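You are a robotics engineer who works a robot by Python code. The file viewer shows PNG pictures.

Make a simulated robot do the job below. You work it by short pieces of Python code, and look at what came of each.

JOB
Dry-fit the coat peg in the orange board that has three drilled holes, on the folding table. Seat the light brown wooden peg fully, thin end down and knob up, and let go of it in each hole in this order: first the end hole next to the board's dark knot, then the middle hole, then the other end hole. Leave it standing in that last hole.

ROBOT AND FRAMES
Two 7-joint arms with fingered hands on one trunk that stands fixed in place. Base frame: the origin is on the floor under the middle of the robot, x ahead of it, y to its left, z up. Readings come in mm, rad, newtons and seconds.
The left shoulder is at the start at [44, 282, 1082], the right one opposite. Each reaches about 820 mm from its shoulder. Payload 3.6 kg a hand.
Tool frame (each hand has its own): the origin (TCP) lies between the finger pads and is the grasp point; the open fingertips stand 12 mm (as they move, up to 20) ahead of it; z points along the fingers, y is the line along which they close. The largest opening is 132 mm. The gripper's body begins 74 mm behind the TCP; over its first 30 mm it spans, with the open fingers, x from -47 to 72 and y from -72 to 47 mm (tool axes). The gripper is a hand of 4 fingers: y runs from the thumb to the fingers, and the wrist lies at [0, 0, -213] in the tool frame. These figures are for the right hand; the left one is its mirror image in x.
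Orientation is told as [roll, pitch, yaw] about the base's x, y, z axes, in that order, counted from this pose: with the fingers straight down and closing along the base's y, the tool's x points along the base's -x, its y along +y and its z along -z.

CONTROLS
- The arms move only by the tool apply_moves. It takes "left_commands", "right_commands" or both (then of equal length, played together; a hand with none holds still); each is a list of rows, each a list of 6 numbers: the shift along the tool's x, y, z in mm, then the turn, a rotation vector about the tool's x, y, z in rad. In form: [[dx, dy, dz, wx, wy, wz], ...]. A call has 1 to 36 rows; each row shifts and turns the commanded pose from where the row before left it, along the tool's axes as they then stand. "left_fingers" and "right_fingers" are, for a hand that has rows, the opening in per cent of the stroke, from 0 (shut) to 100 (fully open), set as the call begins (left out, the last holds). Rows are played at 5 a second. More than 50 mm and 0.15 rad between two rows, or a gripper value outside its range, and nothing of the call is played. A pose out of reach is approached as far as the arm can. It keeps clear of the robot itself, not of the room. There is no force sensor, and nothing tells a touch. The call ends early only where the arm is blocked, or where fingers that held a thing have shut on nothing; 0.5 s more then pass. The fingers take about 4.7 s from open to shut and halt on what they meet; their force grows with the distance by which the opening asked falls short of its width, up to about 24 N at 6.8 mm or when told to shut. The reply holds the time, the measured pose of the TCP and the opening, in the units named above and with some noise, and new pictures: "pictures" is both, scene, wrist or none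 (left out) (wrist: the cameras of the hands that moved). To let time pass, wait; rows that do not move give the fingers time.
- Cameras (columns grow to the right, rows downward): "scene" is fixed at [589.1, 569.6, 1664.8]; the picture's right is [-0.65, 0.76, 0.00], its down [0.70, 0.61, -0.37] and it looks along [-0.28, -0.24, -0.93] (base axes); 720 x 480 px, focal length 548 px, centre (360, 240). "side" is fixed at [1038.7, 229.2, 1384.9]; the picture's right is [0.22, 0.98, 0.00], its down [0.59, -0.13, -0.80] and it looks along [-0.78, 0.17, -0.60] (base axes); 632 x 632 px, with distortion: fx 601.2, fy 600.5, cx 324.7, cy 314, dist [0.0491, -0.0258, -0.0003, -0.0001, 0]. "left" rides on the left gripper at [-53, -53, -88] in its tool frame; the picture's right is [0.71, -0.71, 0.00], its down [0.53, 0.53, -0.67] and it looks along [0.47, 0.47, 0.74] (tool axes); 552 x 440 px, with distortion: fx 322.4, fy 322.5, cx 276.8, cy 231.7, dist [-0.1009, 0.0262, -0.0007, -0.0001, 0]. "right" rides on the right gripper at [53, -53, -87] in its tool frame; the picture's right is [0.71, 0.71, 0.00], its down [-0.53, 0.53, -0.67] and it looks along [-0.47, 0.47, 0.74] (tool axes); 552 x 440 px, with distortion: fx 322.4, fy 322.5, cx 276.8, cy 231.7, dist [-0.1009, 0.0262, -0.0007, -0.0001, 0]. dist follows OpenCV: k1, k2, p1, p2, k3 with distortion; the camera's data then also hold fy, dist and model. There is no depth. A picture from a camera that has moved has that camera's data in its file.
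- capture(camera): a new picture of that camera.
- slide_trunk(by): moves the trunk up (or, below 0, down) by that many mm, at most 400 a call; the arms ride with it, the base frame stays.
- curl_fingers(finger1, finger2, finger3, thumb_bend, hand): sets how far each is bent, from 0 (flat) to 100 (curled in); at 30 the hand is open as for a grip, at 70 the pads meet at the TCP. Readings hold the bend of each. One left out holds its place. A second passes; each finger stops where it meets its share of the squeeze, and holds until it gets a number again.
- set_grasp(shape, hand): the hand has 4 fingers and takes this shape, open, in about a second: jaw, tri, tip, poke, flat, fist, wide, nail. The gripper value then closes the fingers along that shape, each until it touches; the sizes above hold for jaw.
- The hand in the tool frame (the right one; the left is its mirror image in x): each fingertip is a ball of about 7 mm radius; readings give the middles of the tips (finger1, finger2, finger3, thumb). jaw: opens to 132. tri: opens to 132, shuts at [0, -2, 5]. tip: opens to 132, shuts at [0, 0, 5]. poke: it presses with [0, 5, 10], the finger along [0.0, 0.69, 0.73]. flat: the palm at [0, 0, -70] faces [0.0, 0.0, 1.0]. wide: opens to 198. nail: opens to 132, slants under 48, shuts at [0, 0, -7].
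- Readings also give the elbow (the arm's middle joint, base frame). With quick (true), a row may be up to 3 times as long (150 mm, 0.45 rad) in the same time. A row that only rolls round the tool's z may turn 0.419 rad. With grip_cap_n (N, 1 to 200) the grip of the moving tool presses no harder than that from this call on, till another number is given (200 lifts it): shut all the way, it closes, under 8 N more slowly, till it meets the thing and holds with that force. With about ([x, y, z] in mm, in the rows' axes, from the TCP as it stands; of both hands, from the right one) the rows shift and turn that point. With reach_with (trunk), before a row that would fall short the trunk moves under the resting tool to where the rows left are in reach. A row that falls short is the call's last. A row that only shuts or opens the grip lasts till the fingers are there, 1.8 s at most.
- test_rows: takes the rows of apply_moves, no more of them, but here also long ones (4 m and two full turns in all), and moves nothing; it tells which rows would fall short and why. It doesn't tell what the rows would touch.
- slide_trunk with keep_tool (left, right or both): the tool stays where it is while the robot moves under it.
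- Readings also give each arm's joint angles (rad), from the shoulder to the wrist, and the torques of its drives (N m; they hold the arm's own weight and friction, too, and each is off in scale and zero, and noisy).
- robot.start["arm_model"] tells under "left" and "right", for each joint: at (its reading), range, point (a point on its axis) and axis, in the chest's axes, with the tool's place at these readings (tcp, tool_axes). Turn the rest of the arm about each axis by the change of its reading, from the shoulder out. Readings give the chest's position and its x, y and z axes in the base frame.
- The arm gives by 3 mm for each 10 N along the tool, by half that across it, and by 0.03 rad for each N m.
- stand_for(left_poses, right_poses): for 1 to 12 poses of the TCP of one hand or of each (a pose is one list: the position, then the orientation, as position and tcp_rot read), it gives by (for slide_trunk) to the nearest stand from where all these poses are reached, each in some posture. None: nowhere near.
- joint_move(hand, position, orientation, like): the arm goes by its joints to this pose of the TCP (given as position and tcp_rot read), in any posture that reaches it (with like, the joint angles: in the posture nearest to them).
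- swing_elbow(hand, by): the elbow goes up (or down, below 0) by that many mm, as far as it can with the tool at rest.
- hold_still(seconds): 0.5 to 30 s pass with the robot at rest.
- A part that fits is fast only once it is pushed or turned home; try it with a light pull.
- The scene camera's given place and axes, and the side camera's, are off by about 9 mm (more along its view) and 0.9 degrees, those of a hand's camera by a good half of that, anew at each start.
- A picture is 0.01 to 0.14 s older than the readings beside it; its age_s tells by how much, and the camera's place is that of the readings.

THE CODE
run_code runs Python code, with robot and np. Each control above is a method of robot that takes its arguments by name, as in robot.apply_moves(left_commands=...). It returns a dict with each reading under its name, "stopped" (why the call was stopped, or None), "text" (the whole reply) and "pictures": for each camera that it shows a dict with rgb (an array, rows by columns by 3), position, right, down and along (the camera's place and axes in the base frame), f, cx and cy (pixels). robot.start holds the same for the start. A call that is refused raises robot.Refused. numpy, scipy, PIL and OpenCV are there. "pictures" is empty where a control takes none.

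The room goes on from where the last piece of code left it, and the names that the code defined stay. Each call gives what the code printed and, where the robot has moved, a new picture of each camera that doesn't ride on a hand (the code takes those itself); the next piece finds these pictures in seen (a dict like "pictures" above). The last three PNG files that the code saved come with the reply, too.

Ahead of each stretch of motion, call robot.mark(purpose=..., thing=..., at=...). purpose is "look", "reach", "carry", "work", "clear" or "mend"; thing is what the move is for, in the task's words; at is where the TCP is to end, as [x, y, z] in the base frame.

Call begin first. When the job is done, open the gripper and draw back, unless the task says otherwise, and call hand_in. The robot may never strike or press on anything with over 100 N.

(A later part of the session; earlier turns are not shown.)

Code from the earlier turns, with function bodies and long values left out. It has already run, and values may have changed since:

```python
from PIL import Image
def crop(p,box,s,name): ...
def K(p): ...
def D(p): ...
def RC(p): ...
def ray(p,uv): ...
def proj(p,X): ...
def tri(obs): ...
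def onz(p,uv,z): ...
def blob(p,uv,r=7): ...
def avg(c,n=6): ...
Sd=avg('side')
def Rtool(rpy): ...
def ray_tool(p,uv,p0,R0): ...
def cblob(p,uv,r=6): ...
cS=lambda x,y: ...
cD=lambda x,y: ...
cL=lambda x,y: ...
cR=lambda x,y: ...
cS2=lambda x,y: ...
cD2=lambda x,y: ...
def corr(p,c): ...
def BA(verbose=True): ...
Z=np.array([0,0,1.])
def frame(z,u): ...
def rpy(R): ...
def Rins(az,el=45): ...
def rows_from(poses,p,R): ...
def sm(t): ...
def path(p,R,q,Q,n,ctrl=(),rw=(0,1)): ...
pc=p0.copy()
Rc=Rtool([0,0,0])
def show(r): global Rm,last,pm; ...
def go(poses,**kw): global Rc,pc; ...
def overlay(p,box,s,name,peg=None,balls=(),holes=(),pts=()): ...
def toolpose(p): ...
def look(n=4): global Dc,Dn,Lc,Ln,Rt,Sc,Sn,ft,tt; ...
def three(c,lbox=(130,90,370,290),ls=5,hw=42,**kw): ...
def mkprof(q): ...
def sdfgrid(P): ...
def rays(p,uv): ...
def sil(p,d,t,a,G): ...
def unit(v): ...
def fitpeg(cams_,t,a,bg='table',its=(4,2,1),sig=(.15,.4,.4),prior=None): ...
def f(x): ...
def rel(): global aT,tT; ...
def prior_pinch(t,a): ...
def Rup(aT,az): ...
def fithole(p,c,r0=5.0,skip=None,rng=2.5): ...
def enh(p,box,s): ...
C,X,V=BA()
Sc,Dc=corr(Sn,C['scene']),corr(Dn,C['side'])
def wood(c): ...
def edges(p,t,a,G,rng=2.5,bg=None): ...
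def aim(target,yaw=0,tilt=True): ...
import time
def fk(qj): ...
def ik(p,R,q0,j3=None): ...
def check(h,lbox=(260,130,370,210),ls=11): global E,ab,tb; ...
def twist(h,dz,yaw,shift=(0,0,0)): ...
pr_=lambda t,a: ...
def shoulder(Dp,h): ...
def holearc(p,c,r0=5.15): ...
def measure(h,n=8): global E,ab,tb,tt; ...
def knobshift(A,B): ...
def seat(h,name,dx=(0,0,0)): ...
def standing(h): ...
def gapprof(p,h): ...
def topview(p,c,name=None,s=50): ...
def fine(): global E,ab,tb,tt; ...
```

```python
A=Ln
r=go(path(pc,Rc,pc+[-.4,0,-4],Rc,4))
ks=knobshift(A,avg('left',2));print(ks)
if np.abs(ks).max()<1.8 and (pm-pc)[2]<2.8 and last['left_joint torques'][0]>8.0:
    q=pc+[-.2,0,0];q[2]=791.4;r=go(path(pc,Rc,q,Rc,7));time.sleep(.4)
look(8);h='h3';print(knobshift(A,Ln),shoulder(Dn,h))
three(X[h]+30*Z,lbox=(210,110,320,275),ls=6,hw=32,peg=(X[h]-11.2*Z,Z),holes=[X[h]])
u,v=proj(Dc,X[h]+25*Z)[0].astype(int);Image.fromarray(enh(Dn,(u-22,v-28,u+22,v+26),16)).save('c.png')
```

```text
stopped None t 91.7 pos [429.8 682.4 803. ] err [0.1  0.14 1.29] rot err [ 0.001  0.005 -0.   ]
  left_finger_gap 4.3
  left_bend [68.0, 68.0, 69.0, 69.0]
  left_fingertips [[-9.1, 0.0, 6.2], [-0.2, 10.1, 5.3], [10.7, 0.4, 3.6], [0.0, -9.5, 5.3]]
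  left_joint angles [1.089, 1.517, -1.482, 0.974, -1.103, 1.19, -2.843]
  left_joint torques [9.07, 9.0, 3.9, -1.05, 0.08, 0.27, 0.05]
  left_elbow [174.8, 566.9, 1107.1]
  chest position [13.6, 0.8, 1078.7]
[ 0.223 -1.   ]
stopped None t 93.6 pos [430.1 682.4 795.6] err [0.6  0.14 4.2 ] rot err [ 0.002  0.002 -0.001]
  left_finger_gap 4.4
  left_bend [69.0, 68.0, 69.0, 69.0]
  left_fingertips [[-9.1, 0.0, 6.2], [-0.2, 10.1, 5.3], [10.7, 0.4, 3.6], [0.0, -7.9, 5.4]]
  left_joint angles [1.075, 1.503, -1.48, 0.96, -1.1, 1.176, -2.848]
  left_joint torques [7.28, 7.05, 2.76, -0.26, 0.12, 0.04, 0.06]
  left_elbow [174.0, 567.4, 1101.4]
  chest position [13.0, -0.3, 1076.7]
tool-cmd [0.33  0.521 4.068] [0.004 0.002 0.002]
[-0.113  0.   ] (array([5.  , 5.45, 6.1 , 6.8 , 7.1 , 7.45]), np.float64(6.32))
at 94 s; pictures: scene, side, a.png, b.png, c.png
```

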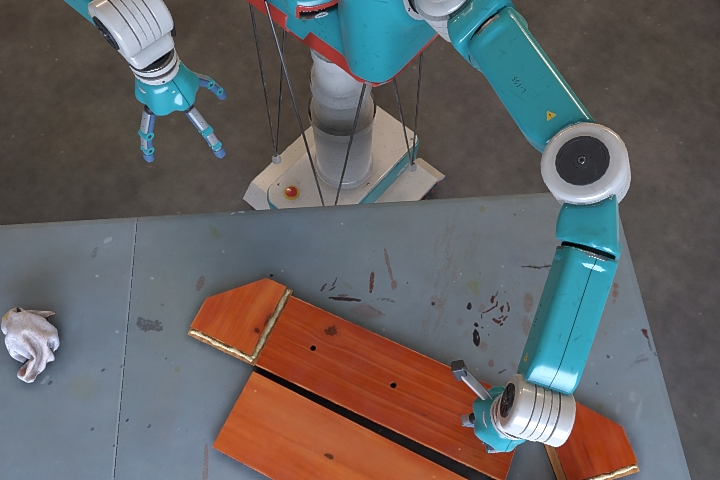

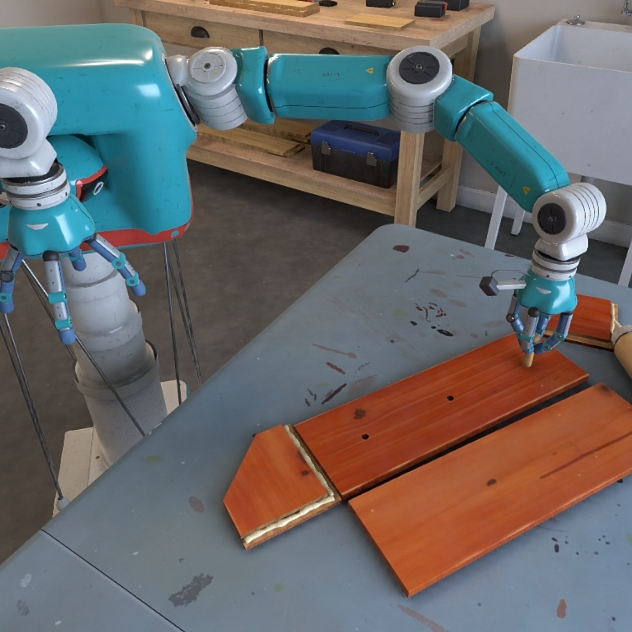

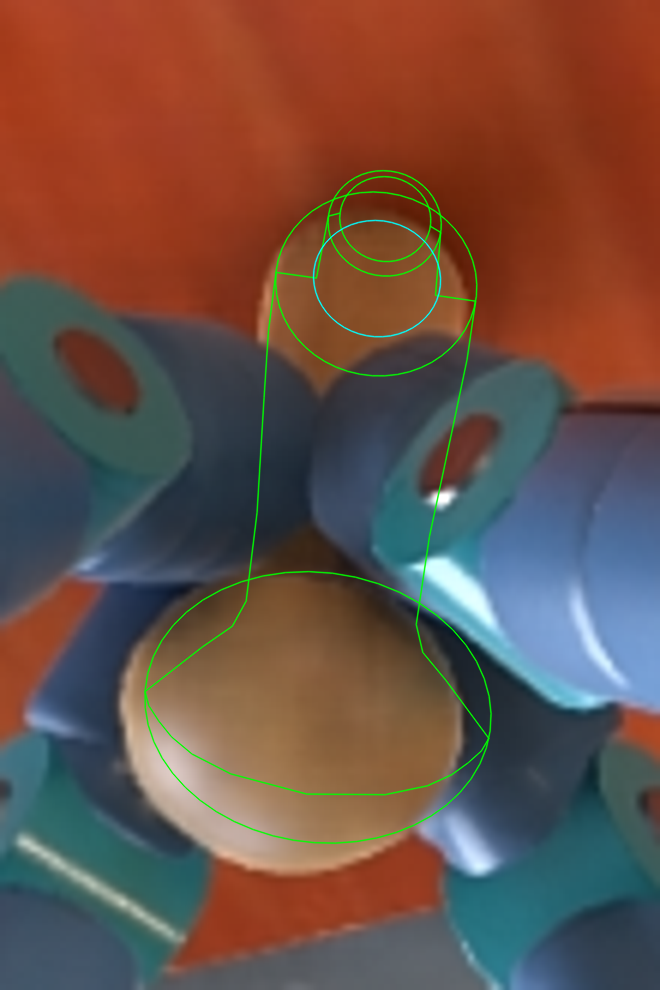

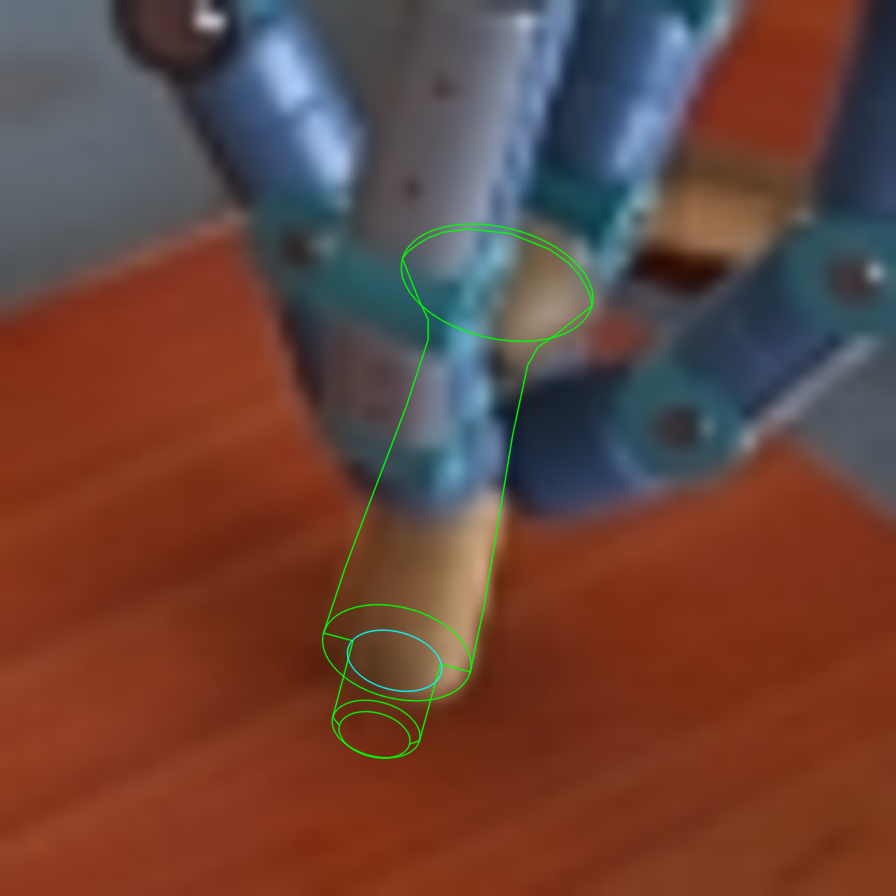

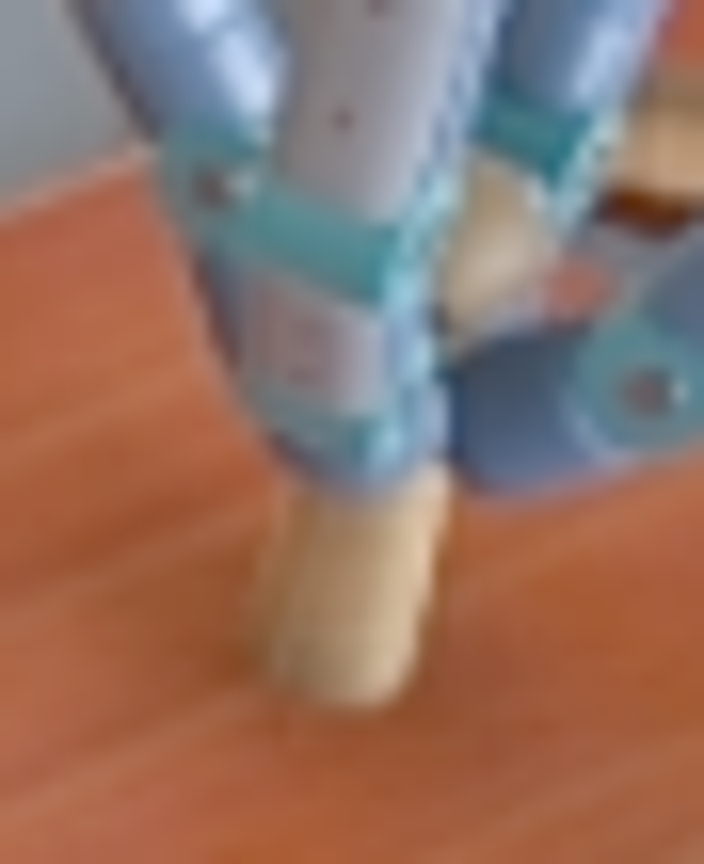

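```python
end=np.array([365,560,960.])
robot.mark(purpose='clear',thing='let go of the peg in the last hole and draw back',at=end.tolist())
q=pc+3*Z
r=go(path(pc,Rc,q,Rc,2)+[(q,Rc)]*7,left_fingers=40)
rad=np.linalg.norm(np.array(last['left_fingertips'])[:,:2],axis=1)
if rad.min()>26:
    ps=path(pc,Rc,end,Rc,13,ctrl=[pc+90*Z,pc+150*Z])
    r=go(ps,left_fingers=80)
time.sleep(1);look(10);h='h3'
pr_=lambda t,a:np.r_[(t-X[h])[:2]/.05,a[:2]/.002]
t2,a2,E=fitpeg([Dc],X[h]-11.2*Z,Z.copy(),its=(2,1),sig=(.3,),prior=pr_);print('side only',t2-X[h])
t2,a2,E=fitpeg([Sc,Dc],X[h]-11.2*Z,Z.copy(),its=(2,1),sig=(.3,.3));print('both',t2-X[h],a2,shoulder(Dn,h))
print([fithole(Dc,X[k],rng=4)[0]-X[k] for k in('h1','h2')])
u,v=proj(Dc,X[h]+25*Z)[0].astype(int);Image.fromarray(enh(Dn,(u-30,v-30,u+30,v+28),15)).save('c.png')
Image.fromarray(np.hstack([Sd['rgb'],Dn['rgb']])).save('a.png')
```

```text
stopped None t 95.5 pos [430.1 682.3 795.1] err [0.6  0.04 0.7 ] rot err [0.    0.005 0.002]
  left_finger_gap 52.1
  left_bend [54.0, 54.0, 54.0, 54.0]
  left_fingertips [[-33.0, 0.7, 4.8], [-0.2, 32.6, 4.6], [33.0, 0.0, 5.1], [0.2, -33.1, 4.8]]
  left_joint angles [1.075, 1.504, -1.48, 0.963, -1.1, 1.178, -2.847]
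  left_joint torques [9.1, 8.66, 3.72, -1.39, 0.07, 0.23, 0.05]
  left_elbow [174.0, 567.4, 1101.4]
  chest position [13.7, 0.5, 1078.5]
stopped None t 98.4 pos [364.5 559.1 960. ] err [-0.5 -0.9  0. ] rot err [0.003 0.005 0.002]
  left_finger_gap 104.9
  left_bend [38.0, 38.0, 38.0, 38.0]
  left_fingertips [[-59.9, 0.3, 4.7], [-0.1, 58.7, 5.2], [58.5, -0.1, 5.1], [0.2, -59.3, 5.3]]
  left_joint angles [1.365, 1.95, -1.354, 1.766, -1.22, 1.428, -2.33]
  left_joint torques [5.97, 3.86, 5.32, -1.17, 0.15, 0.3, 0.0]
  left_elbow [62.6, 577.3, 1188.5]
  chest position [13.3, -0.1, 1080.3]
tool-cmd [-2.087 -0.629  1.082] [0.003 0.003 0.001]
edges [75] med res [np.float64(0.25)]
side only [  0.019   0.024 -11.134]
edges [57, 77] med res [np.float64(0.25), np.float64(0.27)]
both [ -0.237   0.433 -11.584] [-0.002 -0.006  1.   ] (array([3.95, 4.85, 6.  , 6.8 , 7.2 , 7.5 ]), np.float64(6.05))
[array([-0.333,  0.144,  0.   ]), array([-0.372,  0.211,  0.   ])]
at 98 s; pictures: scene, side, c.png, a.png
```

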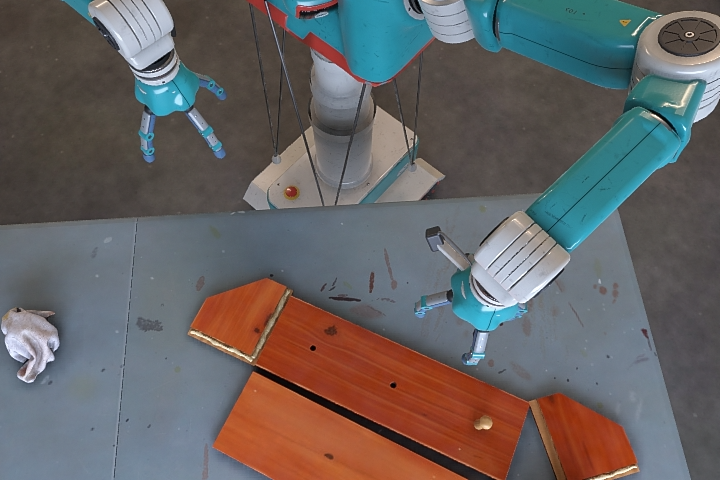

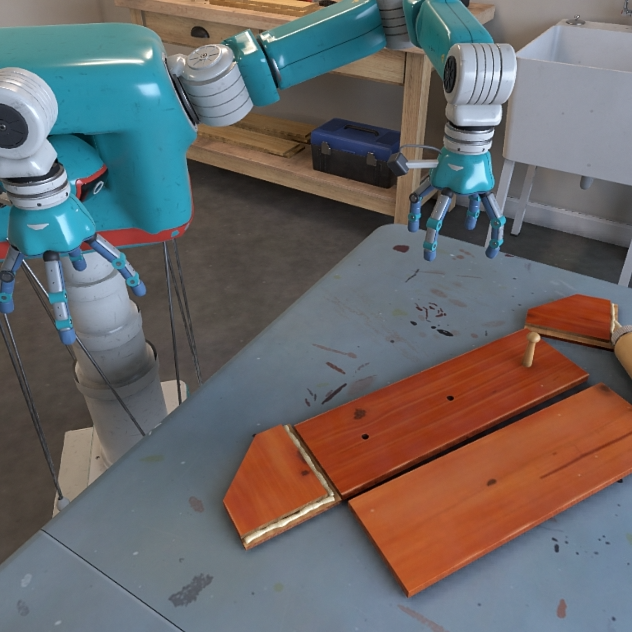

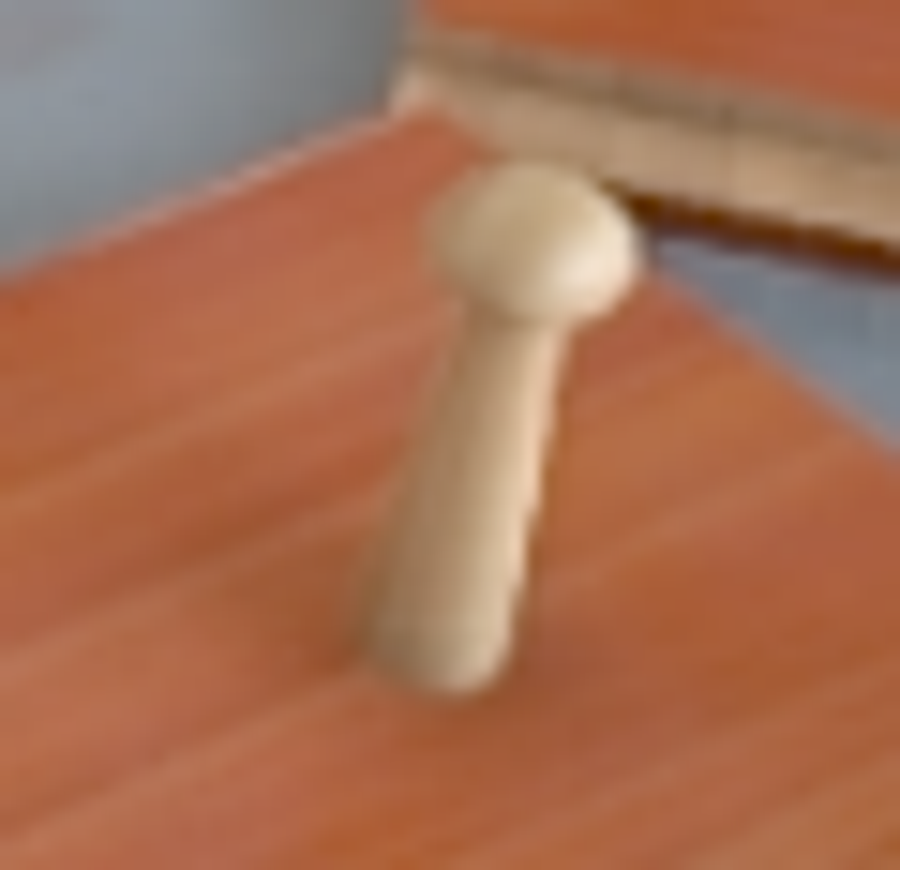

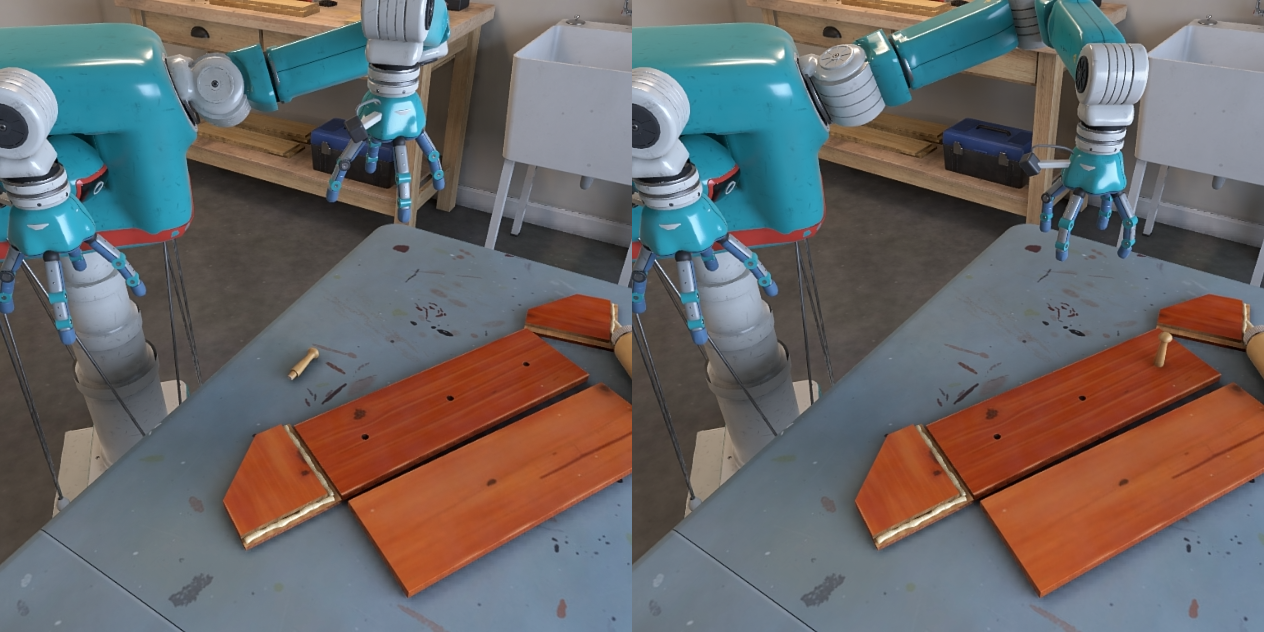

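Request:
hand_in()

```text
Handed in.
```

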